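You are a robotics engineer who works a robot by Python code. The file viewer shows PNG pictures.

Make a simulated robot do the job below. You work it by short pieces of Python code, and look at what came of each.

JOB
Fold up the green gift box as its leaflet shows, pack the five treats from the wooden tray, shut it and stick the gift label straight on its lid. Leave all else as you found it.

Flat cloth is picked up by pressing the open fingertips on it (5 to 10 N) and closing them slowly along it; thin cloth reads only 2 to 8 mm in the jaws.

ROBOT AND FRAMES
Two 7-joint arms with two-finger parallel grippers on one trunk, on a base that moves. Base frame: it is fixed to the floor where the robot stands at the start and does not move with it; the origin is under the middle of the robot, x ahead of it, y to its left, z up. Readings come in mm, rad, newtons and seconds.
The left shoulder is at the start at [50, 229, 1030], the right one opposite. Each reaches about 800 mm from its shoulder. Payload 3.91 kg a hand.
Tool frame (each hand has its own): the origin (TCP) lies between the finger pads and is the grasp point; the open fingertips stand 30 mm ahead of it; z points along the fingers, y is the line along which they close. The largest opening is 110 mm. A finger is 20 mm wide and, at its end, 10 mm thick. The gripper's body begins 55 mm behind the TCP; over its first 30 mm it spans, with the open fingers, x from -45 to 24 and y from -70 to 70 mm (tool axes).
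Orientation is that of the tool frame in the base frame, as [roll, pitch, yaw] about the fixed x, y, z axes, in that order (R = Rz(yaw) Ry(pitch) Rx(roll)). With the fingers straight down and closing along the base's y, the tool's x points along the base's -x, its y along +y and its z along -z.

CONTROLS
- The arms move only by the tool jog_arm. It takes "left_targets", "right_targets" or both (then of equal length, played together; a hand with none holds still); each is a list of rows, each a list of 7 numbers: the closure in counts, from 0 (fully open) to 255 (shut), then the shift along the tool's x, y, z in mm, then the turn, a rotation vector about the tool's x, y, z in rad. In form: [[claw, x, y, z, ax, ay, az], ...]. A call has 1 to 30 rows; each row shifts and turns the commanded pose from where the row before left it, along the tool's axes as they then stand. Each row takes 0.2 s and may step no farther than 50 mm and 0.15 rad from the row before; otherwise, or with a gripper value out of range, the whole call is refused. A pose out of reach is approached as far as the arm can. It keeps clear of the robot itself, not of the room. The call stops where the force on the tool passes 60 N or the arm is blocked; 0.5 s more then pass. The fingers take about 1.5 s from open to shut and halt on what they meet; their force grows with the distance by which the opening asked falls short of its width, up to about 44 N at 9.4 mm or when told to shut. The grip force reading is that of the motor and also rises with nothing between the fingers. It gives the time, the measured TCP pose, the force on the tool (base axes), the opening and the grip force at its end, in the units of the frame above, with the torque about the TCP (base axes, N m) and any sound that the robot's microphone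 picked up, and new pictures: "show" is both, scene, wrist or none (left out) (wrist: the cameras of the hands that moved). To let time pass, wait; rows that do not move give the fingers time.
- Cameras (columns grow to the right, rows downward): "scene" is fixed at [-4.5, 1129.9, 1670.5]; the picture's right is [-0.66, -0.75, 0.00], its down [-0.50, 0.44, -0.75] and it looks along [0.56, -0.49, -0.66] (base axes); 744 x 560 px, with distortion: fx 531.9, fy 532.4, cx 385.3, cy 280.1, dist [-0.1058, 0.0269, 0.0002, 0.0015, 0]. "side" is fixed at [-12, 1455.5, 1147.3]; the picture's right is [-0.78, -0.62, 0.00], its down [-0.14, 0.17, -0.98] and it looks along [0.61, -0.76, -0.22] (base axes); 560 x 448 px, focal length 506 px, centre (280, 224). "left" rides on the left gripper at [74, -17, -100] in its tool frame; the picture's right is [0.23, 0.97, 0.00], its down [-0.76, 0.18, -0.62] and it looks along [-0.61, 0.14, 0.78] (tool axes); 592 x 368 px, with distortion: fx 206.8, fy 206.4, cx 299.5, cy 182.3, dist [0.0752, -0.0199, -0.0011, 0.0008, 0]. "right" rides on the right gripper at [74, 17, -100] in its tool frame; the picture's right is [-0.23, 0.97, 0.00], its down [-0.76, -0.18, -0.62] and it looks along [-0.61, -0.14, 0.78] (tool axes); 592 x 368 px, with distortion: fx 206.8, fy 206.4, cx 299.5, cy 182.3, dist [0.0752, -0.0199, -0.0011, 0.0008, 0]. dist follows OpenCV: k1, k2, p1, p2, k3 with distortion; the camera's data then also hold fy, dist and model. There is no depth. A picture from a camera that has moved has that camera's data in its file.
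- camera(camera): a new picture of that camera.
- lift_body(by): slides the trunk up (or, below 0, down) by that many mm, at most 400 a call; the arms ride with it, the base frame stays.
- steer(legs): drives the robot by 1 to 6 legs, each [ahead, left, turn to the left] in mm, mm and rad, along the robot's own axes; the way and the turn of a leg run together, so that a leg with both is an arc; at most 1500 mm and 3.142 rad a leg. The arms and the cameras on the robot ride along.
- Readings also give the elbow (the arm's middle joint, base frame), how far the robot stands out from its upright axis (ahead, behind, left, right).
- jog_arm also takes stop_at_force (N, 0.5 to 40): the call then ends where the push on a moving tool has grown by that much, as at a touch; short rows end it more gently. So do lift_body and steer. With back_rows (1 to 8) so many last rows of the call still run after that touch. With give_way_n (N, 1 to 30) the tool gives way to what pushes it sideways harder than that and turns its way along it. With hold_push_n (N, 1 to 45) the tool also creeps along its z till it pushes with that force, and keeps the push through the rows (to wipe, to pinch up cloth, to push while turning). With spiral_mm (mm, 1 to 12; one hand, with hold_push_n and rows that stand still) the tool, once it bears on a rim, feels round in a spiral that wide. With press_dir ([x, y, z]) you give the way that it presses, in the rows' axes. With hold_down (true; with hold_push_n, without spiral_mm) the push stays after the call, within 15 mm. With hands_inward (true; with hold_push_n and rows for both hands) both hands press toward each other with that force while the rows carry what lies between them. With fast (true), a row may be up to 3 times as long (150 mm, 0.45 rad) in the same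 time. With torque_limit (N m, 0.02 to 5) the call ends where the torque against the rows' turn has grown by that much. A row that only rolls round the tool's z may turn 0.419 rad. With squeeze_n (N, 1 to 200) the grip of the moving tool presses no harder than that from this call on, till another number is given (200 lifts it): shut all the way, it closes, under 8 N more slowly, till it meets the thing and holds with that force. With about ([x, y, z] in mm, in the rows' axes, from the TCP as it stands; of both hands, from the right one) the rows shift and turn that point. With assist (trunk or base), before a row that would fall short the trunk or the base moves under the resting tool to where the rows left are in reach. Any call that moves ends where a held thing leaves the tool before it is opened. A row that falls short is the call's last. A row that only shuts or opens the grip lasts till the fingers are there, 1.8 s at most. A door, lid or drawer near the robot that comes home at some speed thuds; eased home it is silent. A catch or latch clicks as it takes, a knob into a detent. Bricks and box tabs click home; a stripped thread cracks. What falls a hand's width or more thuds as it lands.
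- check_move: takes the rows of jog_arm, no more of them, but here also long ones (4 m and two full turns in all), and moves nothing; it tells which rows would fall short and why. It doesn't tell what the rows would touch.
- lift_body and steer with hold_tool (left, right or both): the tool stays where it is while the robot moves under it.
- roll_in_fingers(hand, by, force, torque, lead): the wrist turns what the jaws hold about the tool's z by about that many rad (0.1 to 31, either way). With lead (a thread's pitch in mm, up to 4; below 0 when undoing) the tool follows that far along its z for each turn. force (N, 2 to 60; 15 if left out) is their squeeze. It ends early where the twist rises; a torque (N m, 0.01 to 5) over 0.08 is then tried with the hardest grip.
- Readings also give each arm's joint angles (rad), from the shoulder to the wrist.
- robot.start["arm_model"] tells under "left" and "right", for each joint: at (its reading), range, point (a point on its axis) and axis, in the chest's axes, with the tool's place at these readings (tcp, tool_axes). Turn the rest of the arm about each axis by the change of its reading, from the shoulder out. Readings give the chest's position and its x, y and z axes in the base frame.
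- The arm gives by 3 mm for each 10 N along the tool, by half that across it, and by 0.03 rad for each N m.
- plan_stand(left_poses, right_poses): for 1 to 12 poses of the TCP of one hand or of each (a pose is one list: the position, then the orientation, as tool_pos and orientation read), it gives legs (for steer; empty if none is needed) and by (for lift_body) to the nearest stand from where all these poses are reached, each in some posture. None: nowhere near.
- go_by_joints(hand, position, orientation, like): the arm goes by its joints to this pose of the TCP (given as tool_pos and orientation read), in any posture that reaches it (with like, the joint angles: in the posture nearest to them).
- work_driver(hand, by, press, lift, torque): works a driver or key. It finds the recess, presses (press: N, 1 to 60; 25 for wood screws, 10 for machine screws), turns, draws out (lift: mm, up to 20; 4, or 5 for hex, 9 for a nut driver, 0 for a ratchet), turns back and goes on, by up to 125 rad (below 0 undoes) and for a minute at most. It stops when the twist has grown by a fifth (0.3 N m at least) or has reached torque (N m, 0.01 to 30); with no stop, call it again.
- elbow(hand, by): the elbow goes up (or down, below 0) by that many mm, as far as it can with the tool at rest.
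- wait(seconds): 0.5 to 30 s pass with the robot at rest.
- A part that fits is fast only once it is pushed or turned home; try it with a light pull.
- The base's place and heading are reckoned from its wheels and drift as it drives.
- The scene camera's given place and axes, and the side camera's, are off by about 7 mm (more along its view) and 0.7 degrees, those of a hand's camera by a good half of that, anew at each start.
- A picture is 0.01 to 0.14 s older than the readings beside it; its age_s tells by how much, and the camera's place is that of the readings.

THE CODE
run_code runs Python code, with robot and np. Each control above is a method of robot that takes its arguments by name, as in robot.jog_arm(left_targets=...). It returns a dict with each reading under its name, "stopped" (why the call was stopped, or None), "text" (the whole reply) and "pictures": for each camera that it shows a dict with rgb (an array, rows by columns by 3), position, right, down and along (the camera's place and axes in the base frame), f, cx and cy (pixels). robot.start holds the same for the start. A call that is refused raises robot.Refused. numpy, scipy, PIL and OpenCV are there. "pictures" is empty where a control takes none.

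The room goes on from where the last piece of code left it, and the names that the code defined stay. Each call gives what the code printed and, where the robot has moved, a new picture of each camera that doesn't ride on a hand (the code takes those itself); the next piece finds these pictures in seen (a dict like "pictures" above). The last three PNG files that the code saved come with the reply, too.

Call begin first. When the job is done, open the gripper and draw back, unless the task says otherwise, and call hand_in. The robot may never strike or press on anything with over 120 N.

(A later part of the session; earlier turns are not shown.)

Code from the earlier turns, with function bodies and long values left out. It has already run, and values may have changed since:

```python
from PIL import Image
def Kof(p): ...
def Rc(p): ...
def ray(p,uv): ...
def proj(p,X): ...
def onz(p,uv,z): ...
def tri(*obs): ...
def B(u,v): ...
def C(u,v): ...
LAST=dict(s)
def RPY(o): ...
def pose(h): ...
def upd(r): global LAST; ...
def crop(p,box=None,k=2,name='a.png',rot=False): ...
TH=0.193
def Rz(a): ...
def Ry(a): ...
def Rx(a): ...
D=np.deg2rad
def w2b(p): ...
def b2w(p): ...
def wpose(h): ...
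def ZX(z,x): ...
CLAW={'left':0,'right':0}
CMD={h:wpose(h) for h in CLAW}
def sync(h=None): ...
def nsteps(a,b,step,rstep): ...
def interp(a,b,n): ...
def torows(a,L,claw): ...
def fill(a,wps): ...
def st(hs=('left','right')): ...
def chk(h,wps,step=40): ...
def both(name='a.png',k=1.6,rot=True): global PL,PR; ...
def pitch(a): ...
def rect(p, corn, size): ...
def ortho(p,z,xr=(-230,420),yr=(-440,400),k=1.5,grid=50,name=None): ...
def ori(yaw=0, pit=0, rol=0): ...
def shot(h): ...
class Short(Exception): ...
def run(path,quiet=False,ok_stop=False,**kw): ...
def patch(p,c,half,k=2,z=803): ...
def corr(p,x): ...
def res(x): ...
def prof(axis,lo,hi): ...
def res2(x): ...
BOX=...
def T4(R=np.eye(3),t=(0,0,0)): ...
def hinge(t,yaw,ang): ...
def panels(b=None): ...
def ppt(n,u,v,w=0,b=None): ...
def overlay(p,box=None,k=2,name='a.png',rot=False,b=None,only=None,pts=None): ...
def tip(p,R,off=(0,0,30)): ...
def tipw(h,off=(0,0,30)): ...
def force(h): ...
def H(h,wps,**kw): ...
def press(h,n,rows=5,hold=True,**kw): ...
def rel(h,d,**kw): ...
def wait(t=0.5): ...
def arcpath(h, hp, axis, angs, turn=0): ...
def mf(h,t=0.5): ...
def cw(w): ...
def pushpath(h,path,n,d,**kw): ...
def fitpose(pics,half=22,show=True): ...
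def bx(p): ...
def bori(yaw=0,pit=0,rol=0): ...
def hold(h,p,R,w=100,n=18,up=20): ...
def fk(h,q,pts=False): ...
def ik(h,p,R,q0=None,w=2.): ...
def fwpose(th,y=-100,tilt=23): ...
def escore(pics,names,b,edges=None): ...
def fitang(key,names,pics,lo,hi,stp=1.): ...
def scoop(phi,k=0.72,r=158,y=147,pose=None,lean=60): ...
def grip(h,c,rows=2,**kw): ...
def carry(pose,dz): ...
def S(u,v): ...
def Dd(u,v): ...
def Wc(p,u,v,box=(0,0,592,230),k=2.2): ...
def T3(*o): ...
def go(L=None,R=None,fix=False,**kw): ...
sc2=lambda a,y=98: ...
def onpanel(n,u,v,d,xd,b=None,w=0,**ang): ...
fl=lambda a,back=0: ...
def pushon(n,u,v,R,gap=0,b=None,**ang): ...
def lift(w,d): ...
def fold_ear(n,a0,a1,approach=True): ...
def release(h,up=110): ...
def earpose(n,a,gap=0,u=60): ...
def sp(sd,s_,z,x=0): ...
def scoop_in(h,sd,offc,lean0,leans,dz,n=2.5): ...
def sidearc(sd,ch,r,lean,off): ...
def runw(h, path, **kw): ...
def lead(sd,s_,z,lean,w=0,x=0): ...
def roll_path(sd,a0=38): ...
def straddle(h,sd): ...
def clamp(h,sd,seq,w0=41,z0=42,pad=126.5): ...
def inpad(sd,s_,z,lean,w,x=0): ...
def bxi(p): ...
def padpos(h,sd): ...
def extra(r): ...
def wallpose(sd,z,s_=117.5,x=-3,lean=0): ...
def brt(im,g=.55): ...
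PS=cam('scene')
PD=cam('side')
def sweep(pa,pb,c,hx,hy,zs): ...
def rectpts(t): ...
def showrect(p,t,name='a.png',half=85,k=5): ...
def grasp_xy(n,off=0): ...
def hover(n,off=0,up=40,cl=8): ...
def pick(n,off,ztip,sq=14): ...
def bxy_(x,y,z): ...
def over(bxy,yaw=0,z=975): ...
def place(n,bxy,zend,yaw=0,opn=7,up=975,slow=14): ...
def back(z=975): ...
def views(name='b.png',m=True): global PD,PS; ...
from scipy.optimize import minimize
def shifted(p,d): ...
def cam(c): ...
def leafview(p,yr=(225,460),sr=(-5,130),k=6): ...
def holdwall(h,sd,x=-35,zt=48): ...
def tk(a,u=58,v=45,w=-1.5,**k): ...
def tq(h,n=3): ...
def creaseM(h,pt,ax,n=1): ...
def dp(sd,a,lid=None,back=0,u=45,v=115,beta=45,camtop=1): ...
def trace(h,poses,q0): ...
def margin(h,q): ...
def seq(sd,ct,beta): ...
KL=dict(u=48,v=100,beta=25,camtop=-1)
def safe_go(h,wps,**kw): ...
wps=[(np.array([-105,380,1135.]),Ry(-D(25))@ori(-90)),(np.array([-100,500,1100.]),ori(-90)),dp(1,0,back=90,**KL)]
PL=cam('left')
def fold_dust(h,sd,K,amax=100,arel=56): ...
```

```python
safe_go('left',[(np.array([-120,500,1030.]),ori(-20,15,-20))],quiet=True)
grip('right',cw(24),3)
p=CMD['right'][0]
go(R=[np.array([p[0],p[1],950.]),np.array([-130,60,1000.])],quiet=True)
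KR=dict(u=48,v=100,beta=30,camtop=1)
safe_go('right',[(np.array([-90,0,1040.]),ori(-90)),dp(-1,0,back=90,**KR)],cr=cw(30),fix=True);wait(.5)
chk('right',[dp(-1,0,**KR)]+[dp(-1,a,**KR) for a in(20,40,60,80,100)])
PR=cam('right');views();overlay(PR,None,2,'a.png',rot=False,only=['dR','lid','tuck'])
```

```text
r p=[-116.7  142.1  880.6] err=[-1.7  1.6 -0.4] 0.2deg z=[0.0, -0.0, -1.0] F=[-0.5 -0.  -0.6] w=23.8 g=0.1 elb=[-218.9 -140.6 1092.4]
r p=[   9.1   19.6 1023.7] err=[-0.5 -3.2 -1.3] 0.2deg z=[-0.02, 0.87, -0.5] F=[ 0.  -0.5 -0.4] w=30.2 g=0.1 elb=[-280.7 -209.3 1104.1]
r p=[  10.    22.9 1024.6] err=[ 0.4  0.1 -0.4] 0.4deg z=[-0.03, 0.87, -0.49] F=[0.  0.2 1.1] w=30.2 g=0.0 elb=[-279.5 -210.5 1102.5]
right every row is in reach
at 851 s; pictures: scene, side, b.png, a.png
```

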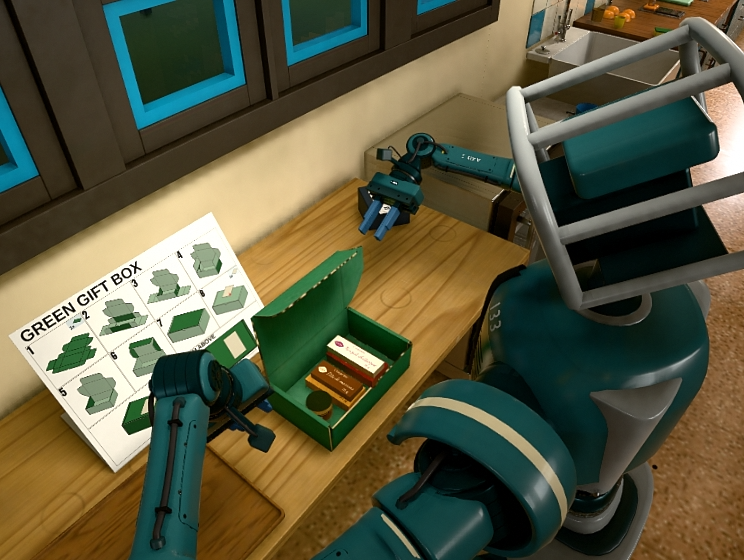

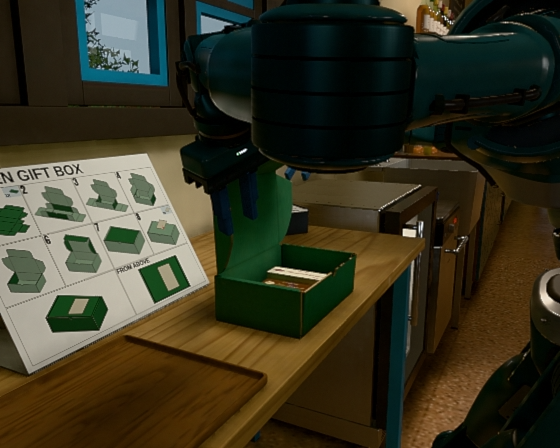

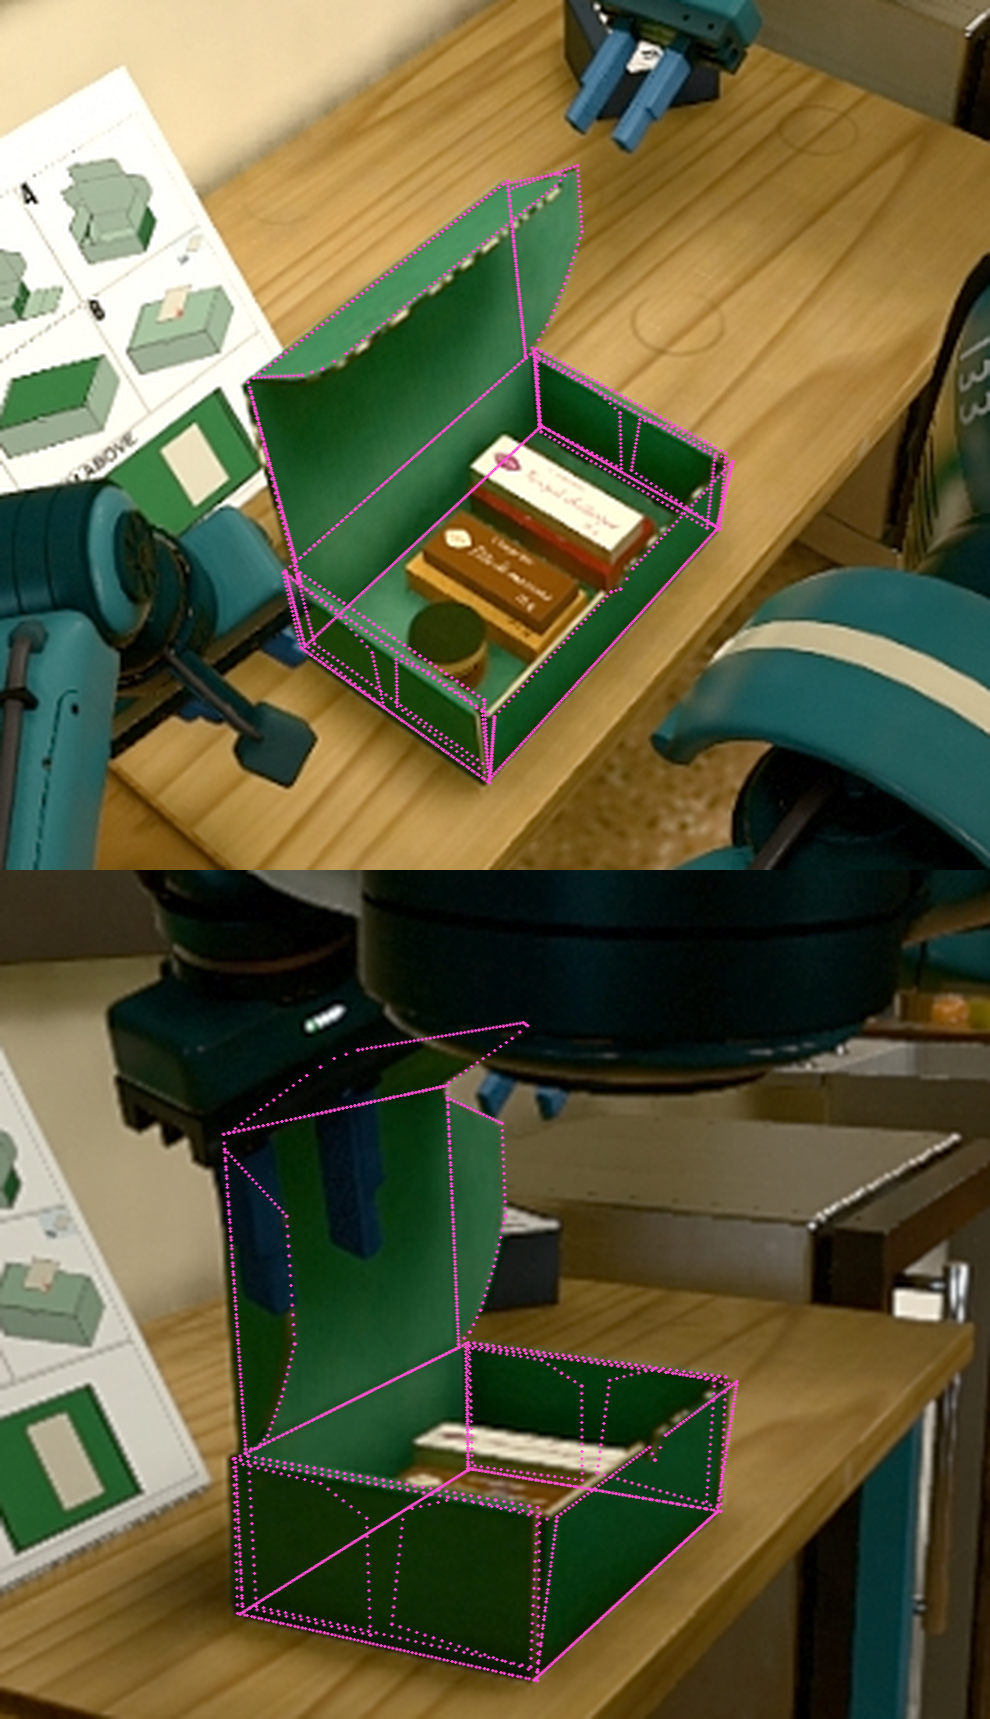

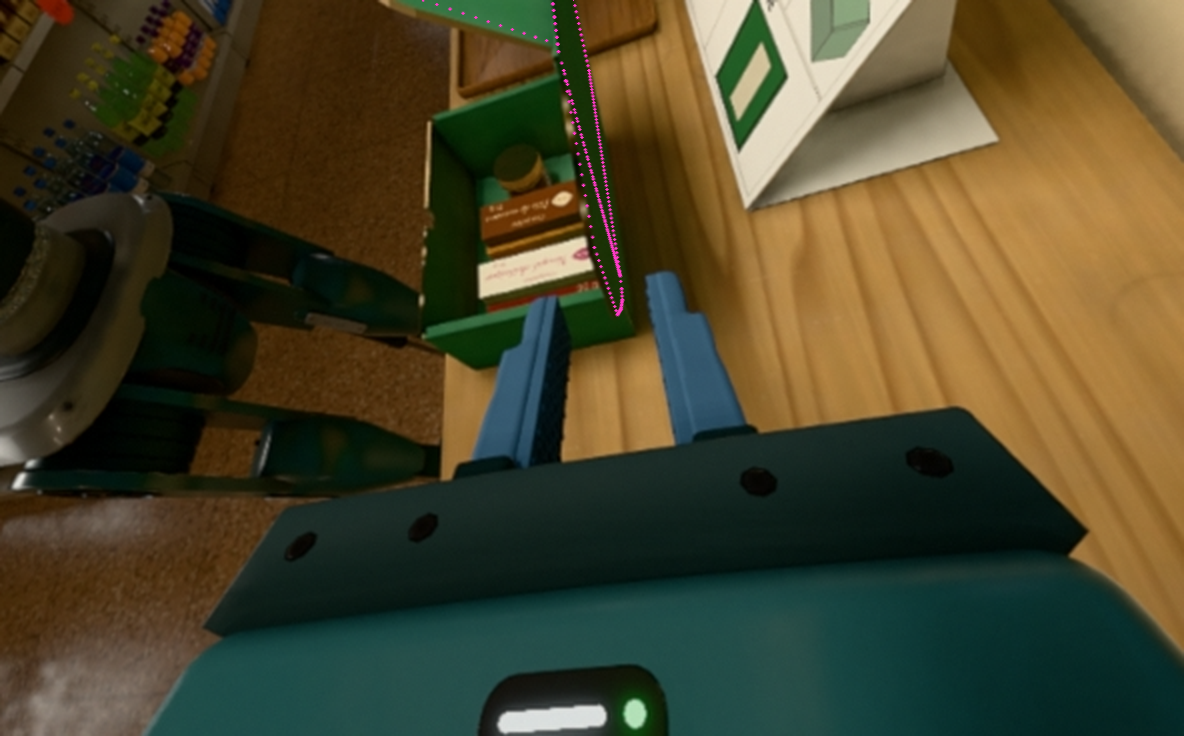

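```python
fold_dust('right',-1,KR)
```

```text
r p=[  5.9 101.1 980.3] err=[-1.4  0.4  0.2] 0.5deg z=[-0.03, 0.87, -0.49] F=[-1.3  0.1  0.3] w=2.6 g=14.0 elb=[-264.4 -186.2 1074.8]
30 [ 0.3 -1.6 -0.5] [0.13, -0.06, 0.04]
65 [ 0.2 -1.  -0.6] [0.05, -0.05, 0.06]
  >> right hand out of reach, approached as far as the arm can: row 3 (row 3: joint 5 at its end (1 is at the shoulder); short by 3.0 mm and 0.052 rad)
r p=[-39.7 132.6 983.7] err=[0. 0. 0.] 0.0deg z=[0.79, 0.28, -0.55] F=[-0.5 -0.2 -2.3] w=2.8 g=14.0 elb=[-304.6 -191.6 1044.8]
Traceback (most recent call last):
  File "code118", line 1, in <module>
    fold_dust('right',-1,KR)
    ~~~~~~~~~^^^^^^^^^^^^^^^
  File "code116", line 7, in fold_dust
    run({h:[dp(sd,x,**K) for x in np.linspace(cur,a,int(abs(a-cur)/3)+1)[1:]]},quiet=True);cur=a
    ~~~^^^^^^^^^^^^^^^^^^^^^^^^^^^^^^^^^^^^^^^^^^^^^^^^^^^^^^^^^^^^^^^^^^^^^^^^^^^^^^^^^^^
  File "code12", line 21, in run
    st(list(path)); raise Short(r['stopped'] or 'reach')
                    ^^^^^^^^^^^^^^^^^^^^^^^^^^^^^^^^^^^^
Short: reach
at 862 s; pictures: scene, side
```

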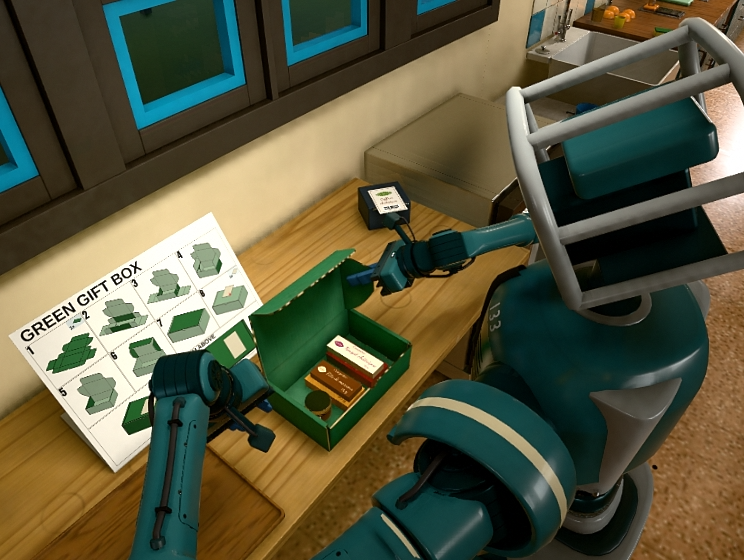

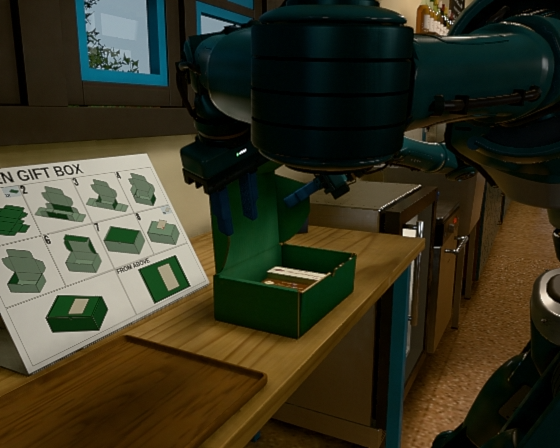

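```python
print(LAST['right_joint angles'])
r=upd(robot.elbow(hand='right',by=-70));extra(r);st(['right']);print(LAST['right_joint angles'])
chk('right',[dp(-1,a,**KR) for a in range(73,101,3)])
```

```text
[0.784, 0.848, -1.101, 2.272, -2.859, 1.152, 1.035]
  >> right hand out of reach, approached as far as the arm can: row 1
r p=[-39.9 132.6 983.7] err=[-0.2 -0.1  0. ] 0.1deg z=[0.79, 0.28, -0.55] F=[ 0.3 -0.4 -1.8] w=2.8 g=14.7 elb=[-311.1 -189.6 1027.8]
[0.712, 0.822, -1.021, 2.272, -2.861, 1.168, 0.974]
right every row is in reach
at 863 s; pictures: scene, side
```

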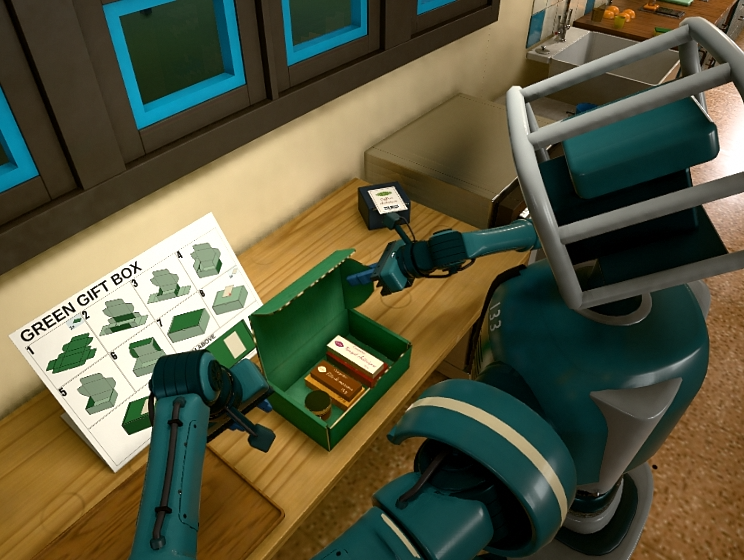

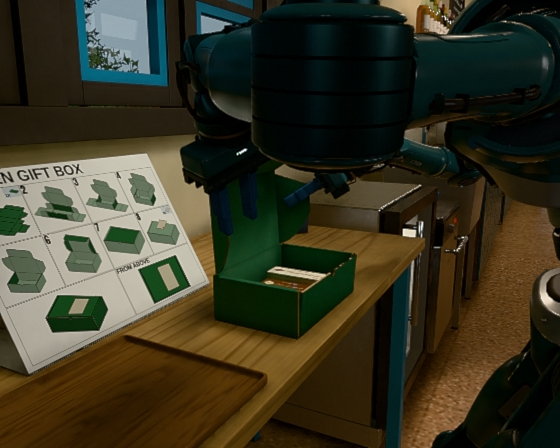

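```python
run({'right':[dp(-1,a,**KR) for a in range(73,101,3)]});print(LAST['right_joint angles'],tq('right',1))
try:
    run({'right':[dp(-1,a,**KR) for a in range(97,55,-3)]})
except Short as e: print(e)
print(LAST['right_joint angles'])
```

```text
r p=[-39.3 153.3 984. ] err=[ 2.4 -2.2  1.4] 2.6deg z=[0.82, -0.11, -0.56] F=[ 0.1 -0.5 -1.7] w=2.8 g=14.2 elb=[-187.7 -117.5 1172. ]
[1.515, 0.529, -1.892, 2.182, -2.758, 1.623, 1.909] (array([ 0.4, -1.2, -2. ]), array([0.1, 0. , 0.1]))
r p=[-32.1 120.5 986.3] err=[ 2.  -1.4  4.1] 3.1deg z=[0.67, 0.5, -0.55] F=[-0.4  1.4 -2.8] w=2.8 g=14.1 elb=[-302.8 -233.2 1132.3]
[1.234, 1.058, -1.553, 2.187, -2.594, 0.648, 0.956]
at 869 s; pictures: scene, side
```

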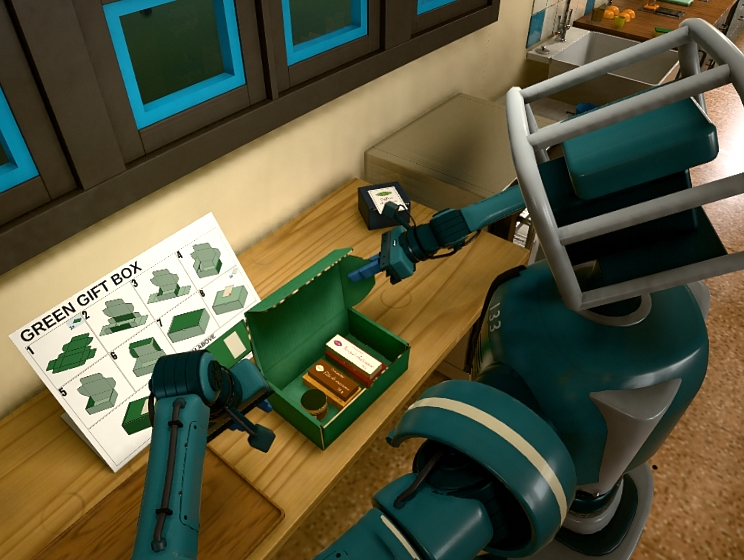

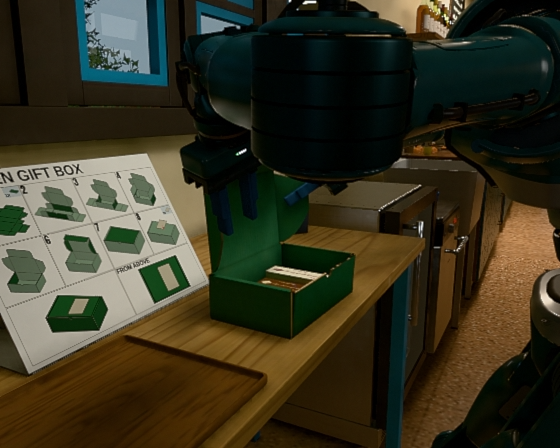

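```python
sync('right');grip('right',cw(36),4)
p,R=CMD['right'];go(R=[p-75*R[:,2]],step=15)
safe_go('right',[(np.array([-120,20,1030.]),ori(-40,10,15)),(np.array([-120,20,1030.]),ori(20,15,20))],quiet=True)
wait(.5)
def fitbox(pics,names,keys=(),rng=None,it=2):
    for _ in range(it):
        for i,(span,stp) in enumerate(rng or ((12,1),(10,1),(6,.5))):
            A=BOX['pose'][i]+np.arange(-span,span+.01,stp)
            def sc(a):
                q=list(BOX['pose']);q[i]=a;return escore(pics,names,{**BOX,'pose':q})
            BOX['pose']=list(BOX['pose']);BOX['pose'][i]=float(A[np.argmax([sc(a) for a in A])])
    f=lambda x:-escore(pics,names,{**BOX,'pose':list(x[:3]),**dict(zip(keys,x[3:]))})
    x0=np.array(list(BOX['pose'])+[BOX[k] for k in keys],float)
    so=minimize(f,x0,method='Nelder-Mead',options=dict(initial_simplex=np.vstack([x0,x0+np.diag([1.5,1.5,.7]+[1.5]*len(keys))]),xatol=.1,fatol=1e-4,maxfev=250))
    BOX['pose']=[float(v) for v in so.x[:3]];BOX.update({k:float(v) for k,v in zip(keys,so.x[3:])});print(np.round(so.x,1).tolist(),keys,round(-so.fun,3))
PL=cam('left');PR=cam('right');views()
BOX['pose']=[-74,263,-3.5];BOX['dR']=55
fitbox([PS,PD,PL,PR],['F','sL','sR','tL','tR','tuck'])
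for k in('dL','dR'): fitang(k,[k],[PS,PD,PL,PR],25,80)
views();Image.fromarray(np.vstack([overlay(p,None,2,None,rot=True,only=['F','tL','tR','lid','tuck','dL','dR','sL','sR']) for p in(PL,PR)])).save('a.png')
```

```text
r p=[-32.2 120.6 986.2] err=[-0.1  0.  -0.1] 0.0deg z=[0.67, 0.5, -0.55] F=[ 0.7 -0.2  0.4] w=35.8 g=0.1 elb=[-302.8 -233.2 1132.3]
r p=[ -85.    84.2 1026.5] err=[-2.3  0.8 -1. ] 0.2deg z=[0.68, 0.49, -0.55] F=[-0.2 -0.5  0.5] w=35.8 g=0.1 elb=[-367.1 -266.  1163.2]
[-74.9, 264.2, -3.2] () 0.378
dL 51.0 score 0.291 median 0.212
dR 48.0 score 0.331 median 0.272
at 878 s; pictures: scene, side, b.png, a.png
```

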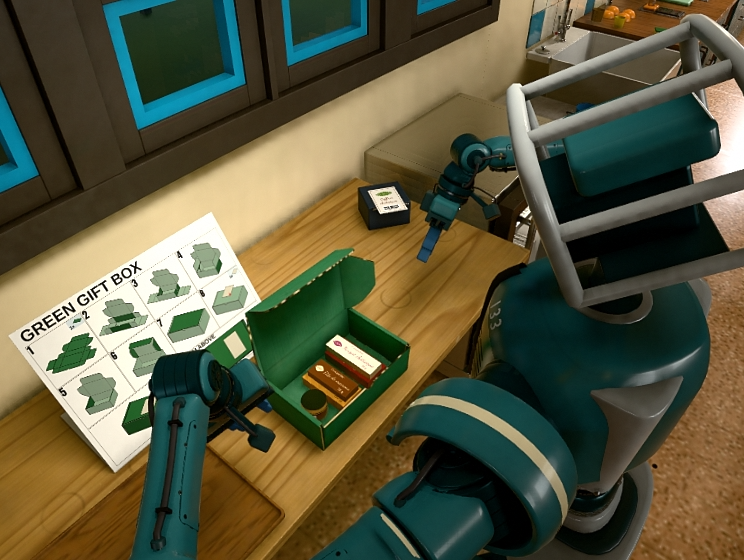

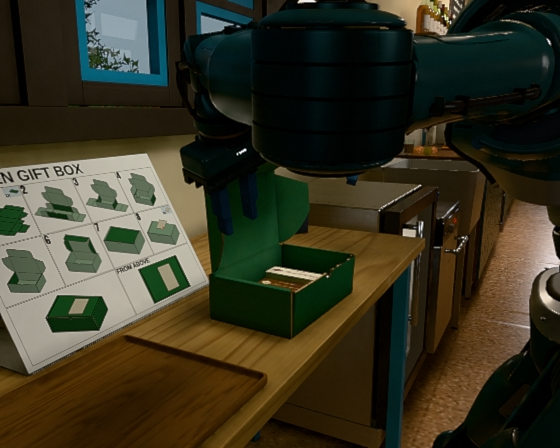

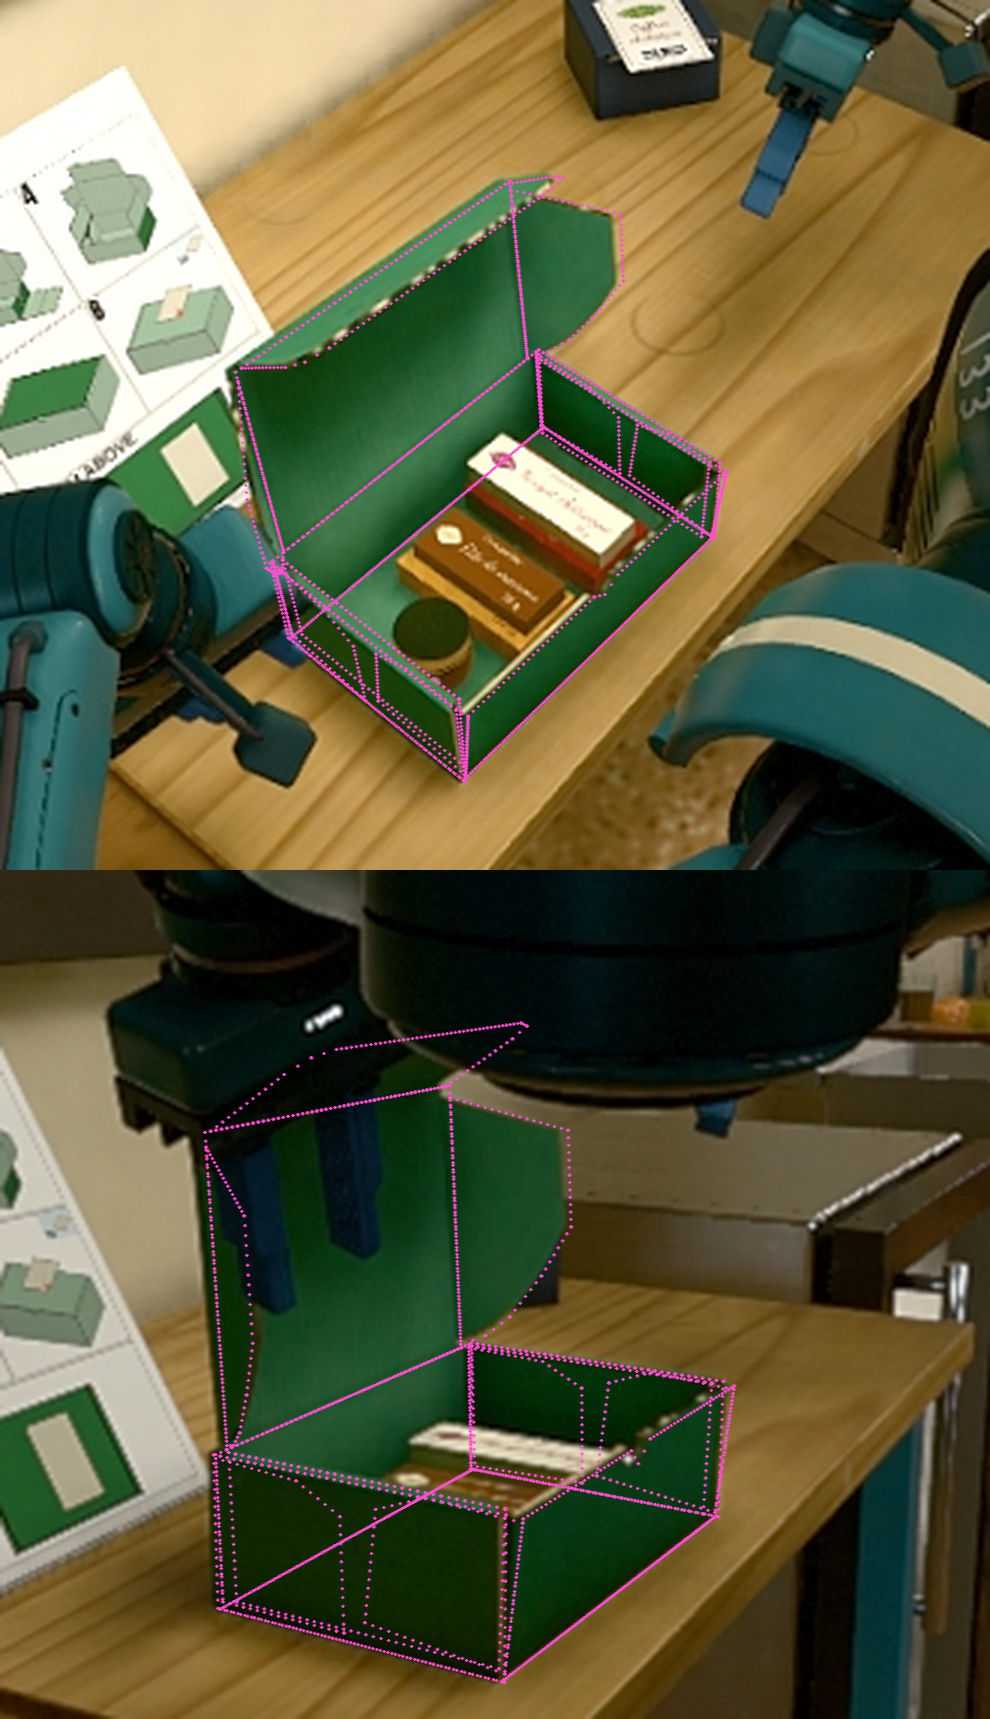

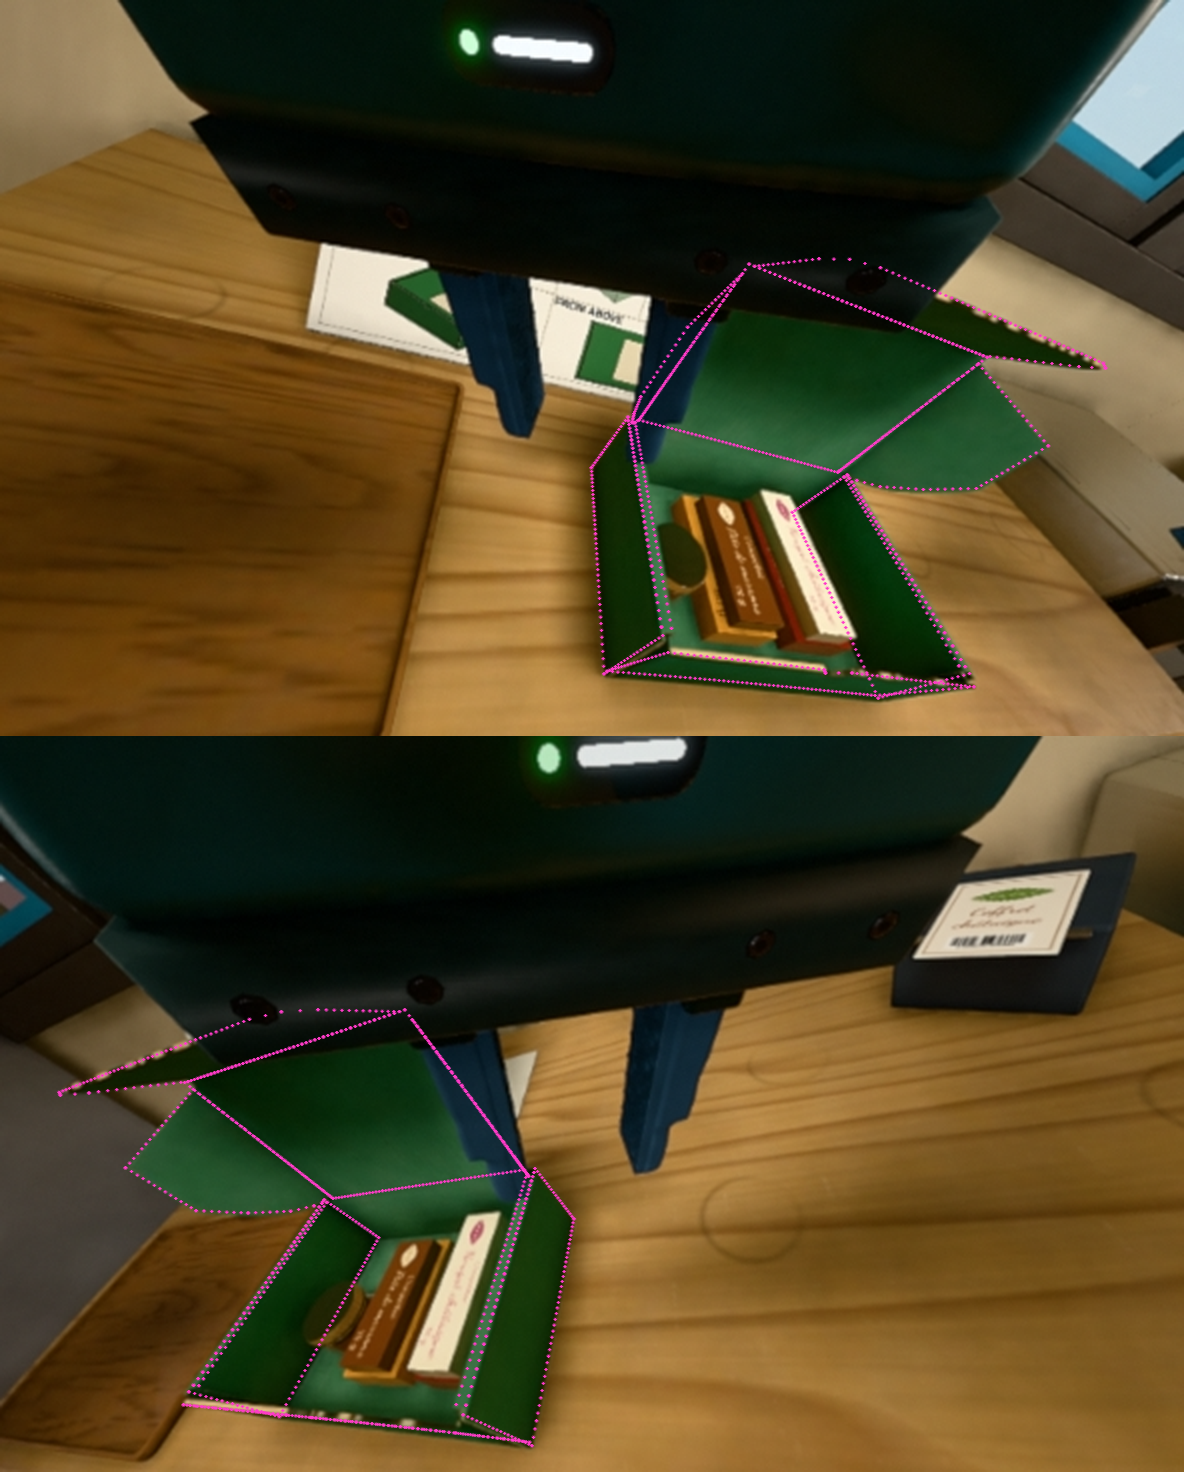

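```python
def sq(sd,a,lid=None,out=0,u=30,v=112,tilt=28):
    n='dL' if sd>0 else 'dR';k={n:a}
    if lid is not None: k['lid']=lid
    T=panels({**BOX,**k})[n][0];p=(T@[u,-sd*v,-3,1])[:3]+Rz(D(BOX['pose'][2]))@[0,sd*out,0]
    return tip(p,bori(0,0,-sd*tilt),(-10,-10*sd,30))
for h,sd in(('left',1),('right',-1)):
    chk(h,[sq(sd,50,out=45),sq(sd,50,out=15),sq(sd,96),sq(sd,96,20),sq(sd,96,40),sq(sd,96,60)])
go(L=[sq(1,50,out=55)],R=[sq(-1,50,out=55)],cl=255,cr=255,quiet=True)
upd(robot.jog_arm(left_targets=[[255,0,0,0,0,0,0]]*2,right_targets=[[255,0,0,0,0,0,0]]*2,squeeze_n=30))
go(L=[sq(1,50,out=25)],R=[sq(-1,50,out=25)],fix=True,step=10)
def two(m=('F','tL','tR','lid','tuck','dL','dR'),name='a.png',k=2):
    global PL,PR
    PL=cam('left');PR=cam('right')
    Image.fromarray(brt(np.vstack([overlay(p,None,k,None,rot=True,only=m) for p in(PL,PR)]),.8)).save(name)
wait(.5);two()
```

```text
left every row is in reach
right every row is in reach
l p=[ -10.2  442.5 1016.2] err=[-0.8  1.   1.2] 0.3deg z=[-0.03, -0.47, -0.88] F=[-0.7  0.1 -0.2] w=0.0 g=23.7 elb=[-245.   705.5 1131. ]
r p=[ -30.4   80.9 1015.2] err=[-0.5  0.3  0.2] 0.4deg z=[0.02, 0.47, -0.88] F=[ 0.1  0.4 -0.2] w=0.4 g=0.0 elb=[-257.1 -209.7 1201.2]
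l p=[ -10.5  443.1 1014.6] err=[-1.1  1.6 -0.4] 0.5deg z=[-0.02, -0.47, -0.88] F=[-0.9  0.1 -0.7] w=0.0 g=23.1 elb=[-246.3  708.  1131.9]
r p=[ -30.5   81.  1015.7] err=[-0.6  0.5  0.7] 0.6deg z=[0.04, 0.46, -0.88] F=[ 0.6 -0.1  0.7] w=0.4 g=0.0 elb=[-257.9 -209.  1198.9]
at 884 s; pictures: scene, side, a.png
```

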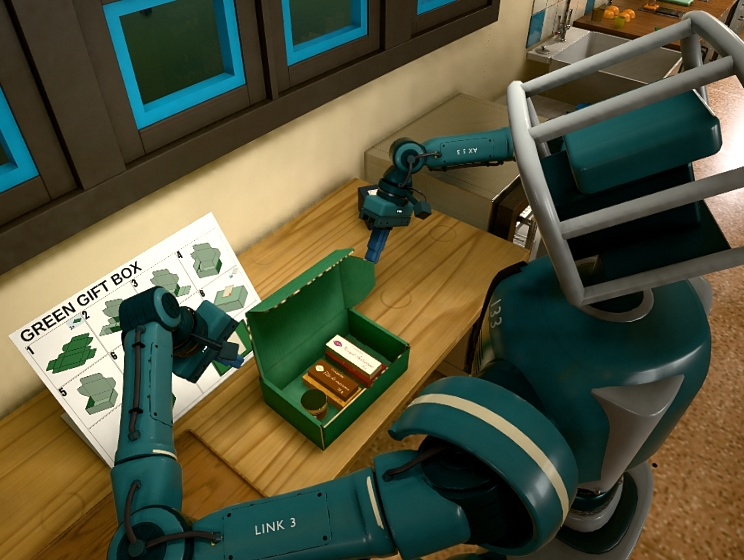

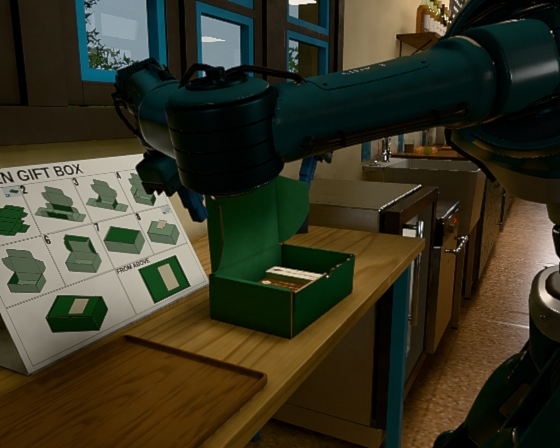

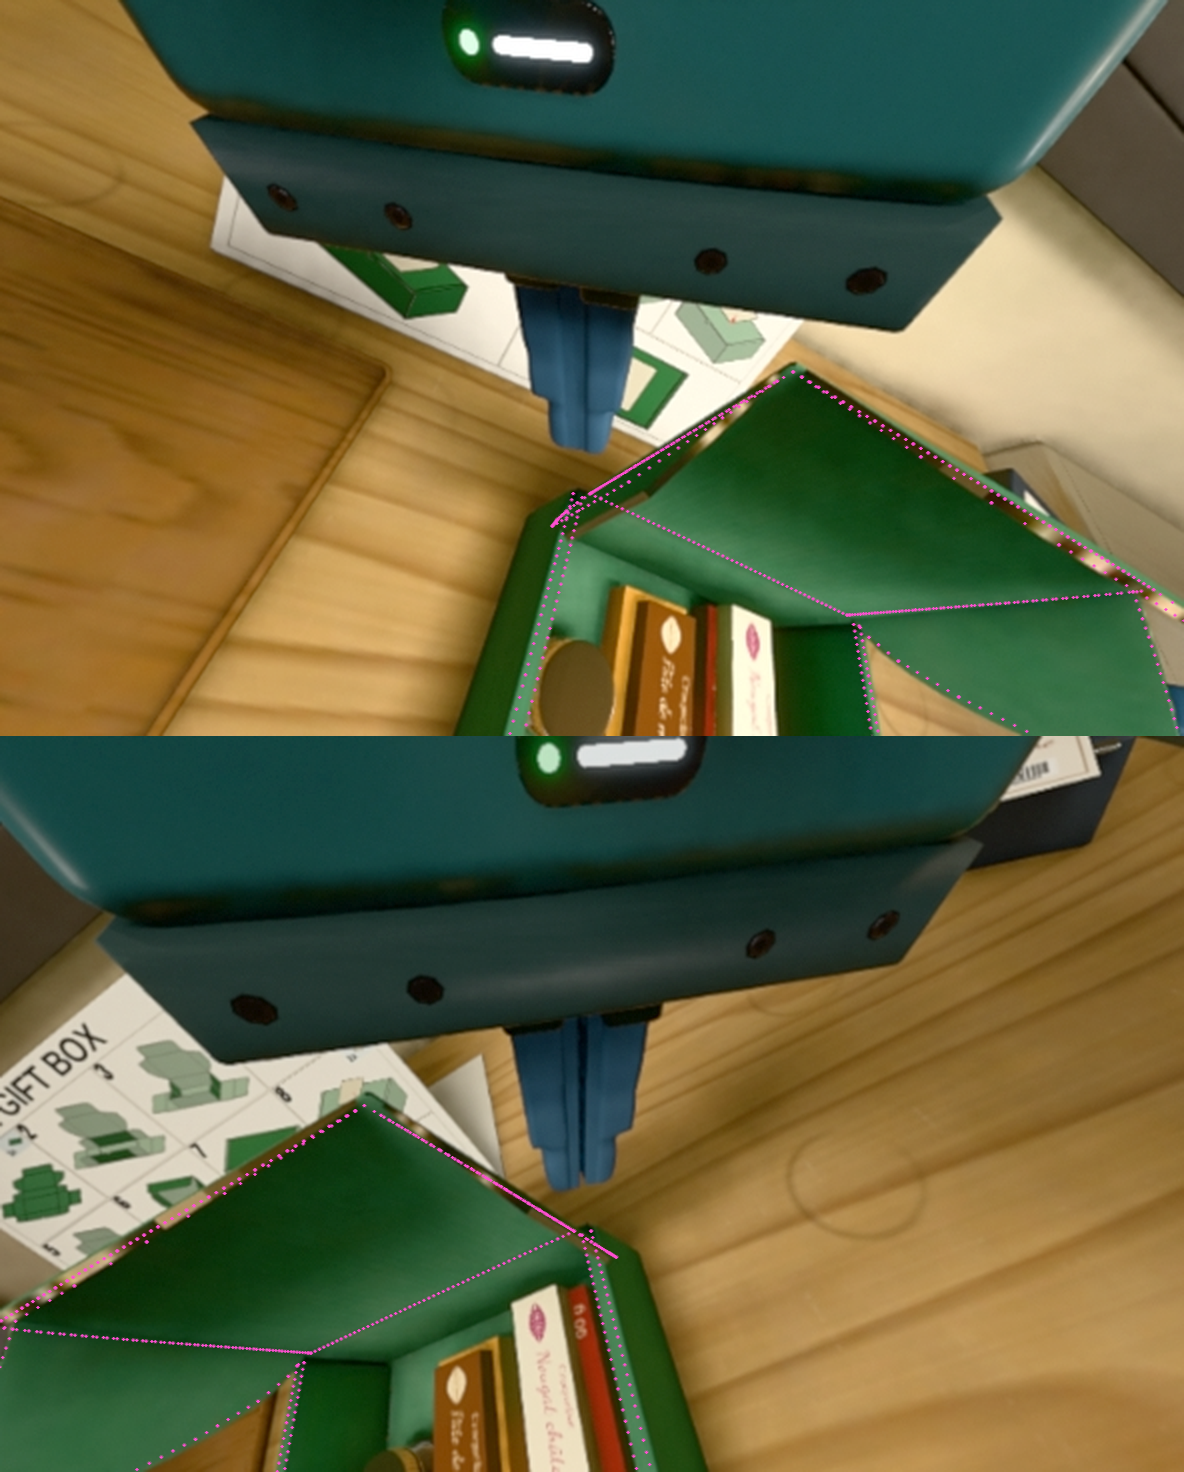

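```python
go(L=[sq(1,55,out=10),sq(1,70,out=4),sq(1,85),sq(1,93)],R=[sq(-1,55,out=10),sq(-1,70,out=4),sq(-1,85),sq(-1,93)],step=3)
r=wait(.5);print(np.array(r['left_mean force'])@Rz(TH),np.array(r['right_mean force'])@Rz(TH))
BOX.update(dL=93,dR=93);two();views()
fitang('lid',['lid','tuck'],[PL,PR,PS,PD],-12,12,.5)
for k in('dL','dR'): fitang(k,[k],[PS,PD,PL,PR],70,110)
two();views()
```

```text
l p=[ -19.9  397.7 1016.3] err=[1.1 0.7 0.8] 0.5deg z=[-0.02, -0.47, -0.88] F=[-0.3  0.3  0.5] w=0.0 g=22.8 elb=[-229.3  689.4 1125.3]
r p=[ -37.   126.4 1016.2] err=[-0.6  0.3  0.7] 0.7deg z=[0.04, 0.46, -0.89] F=[-0.7 -2.8  0.6] w=0.2 g=0.1 elb=[-239.3 -189.6 1200.5]
[-0.6  1.1 -0.3] [-0.4 -2.2  0. ]
lid -2.0 score 0.252 median 0.148
dL 87.0 score 0.375 median 0.221
dR 97.0 score 0.342 median 0.252
at 889 s; pictures: scene, side, a.png, b.png
```

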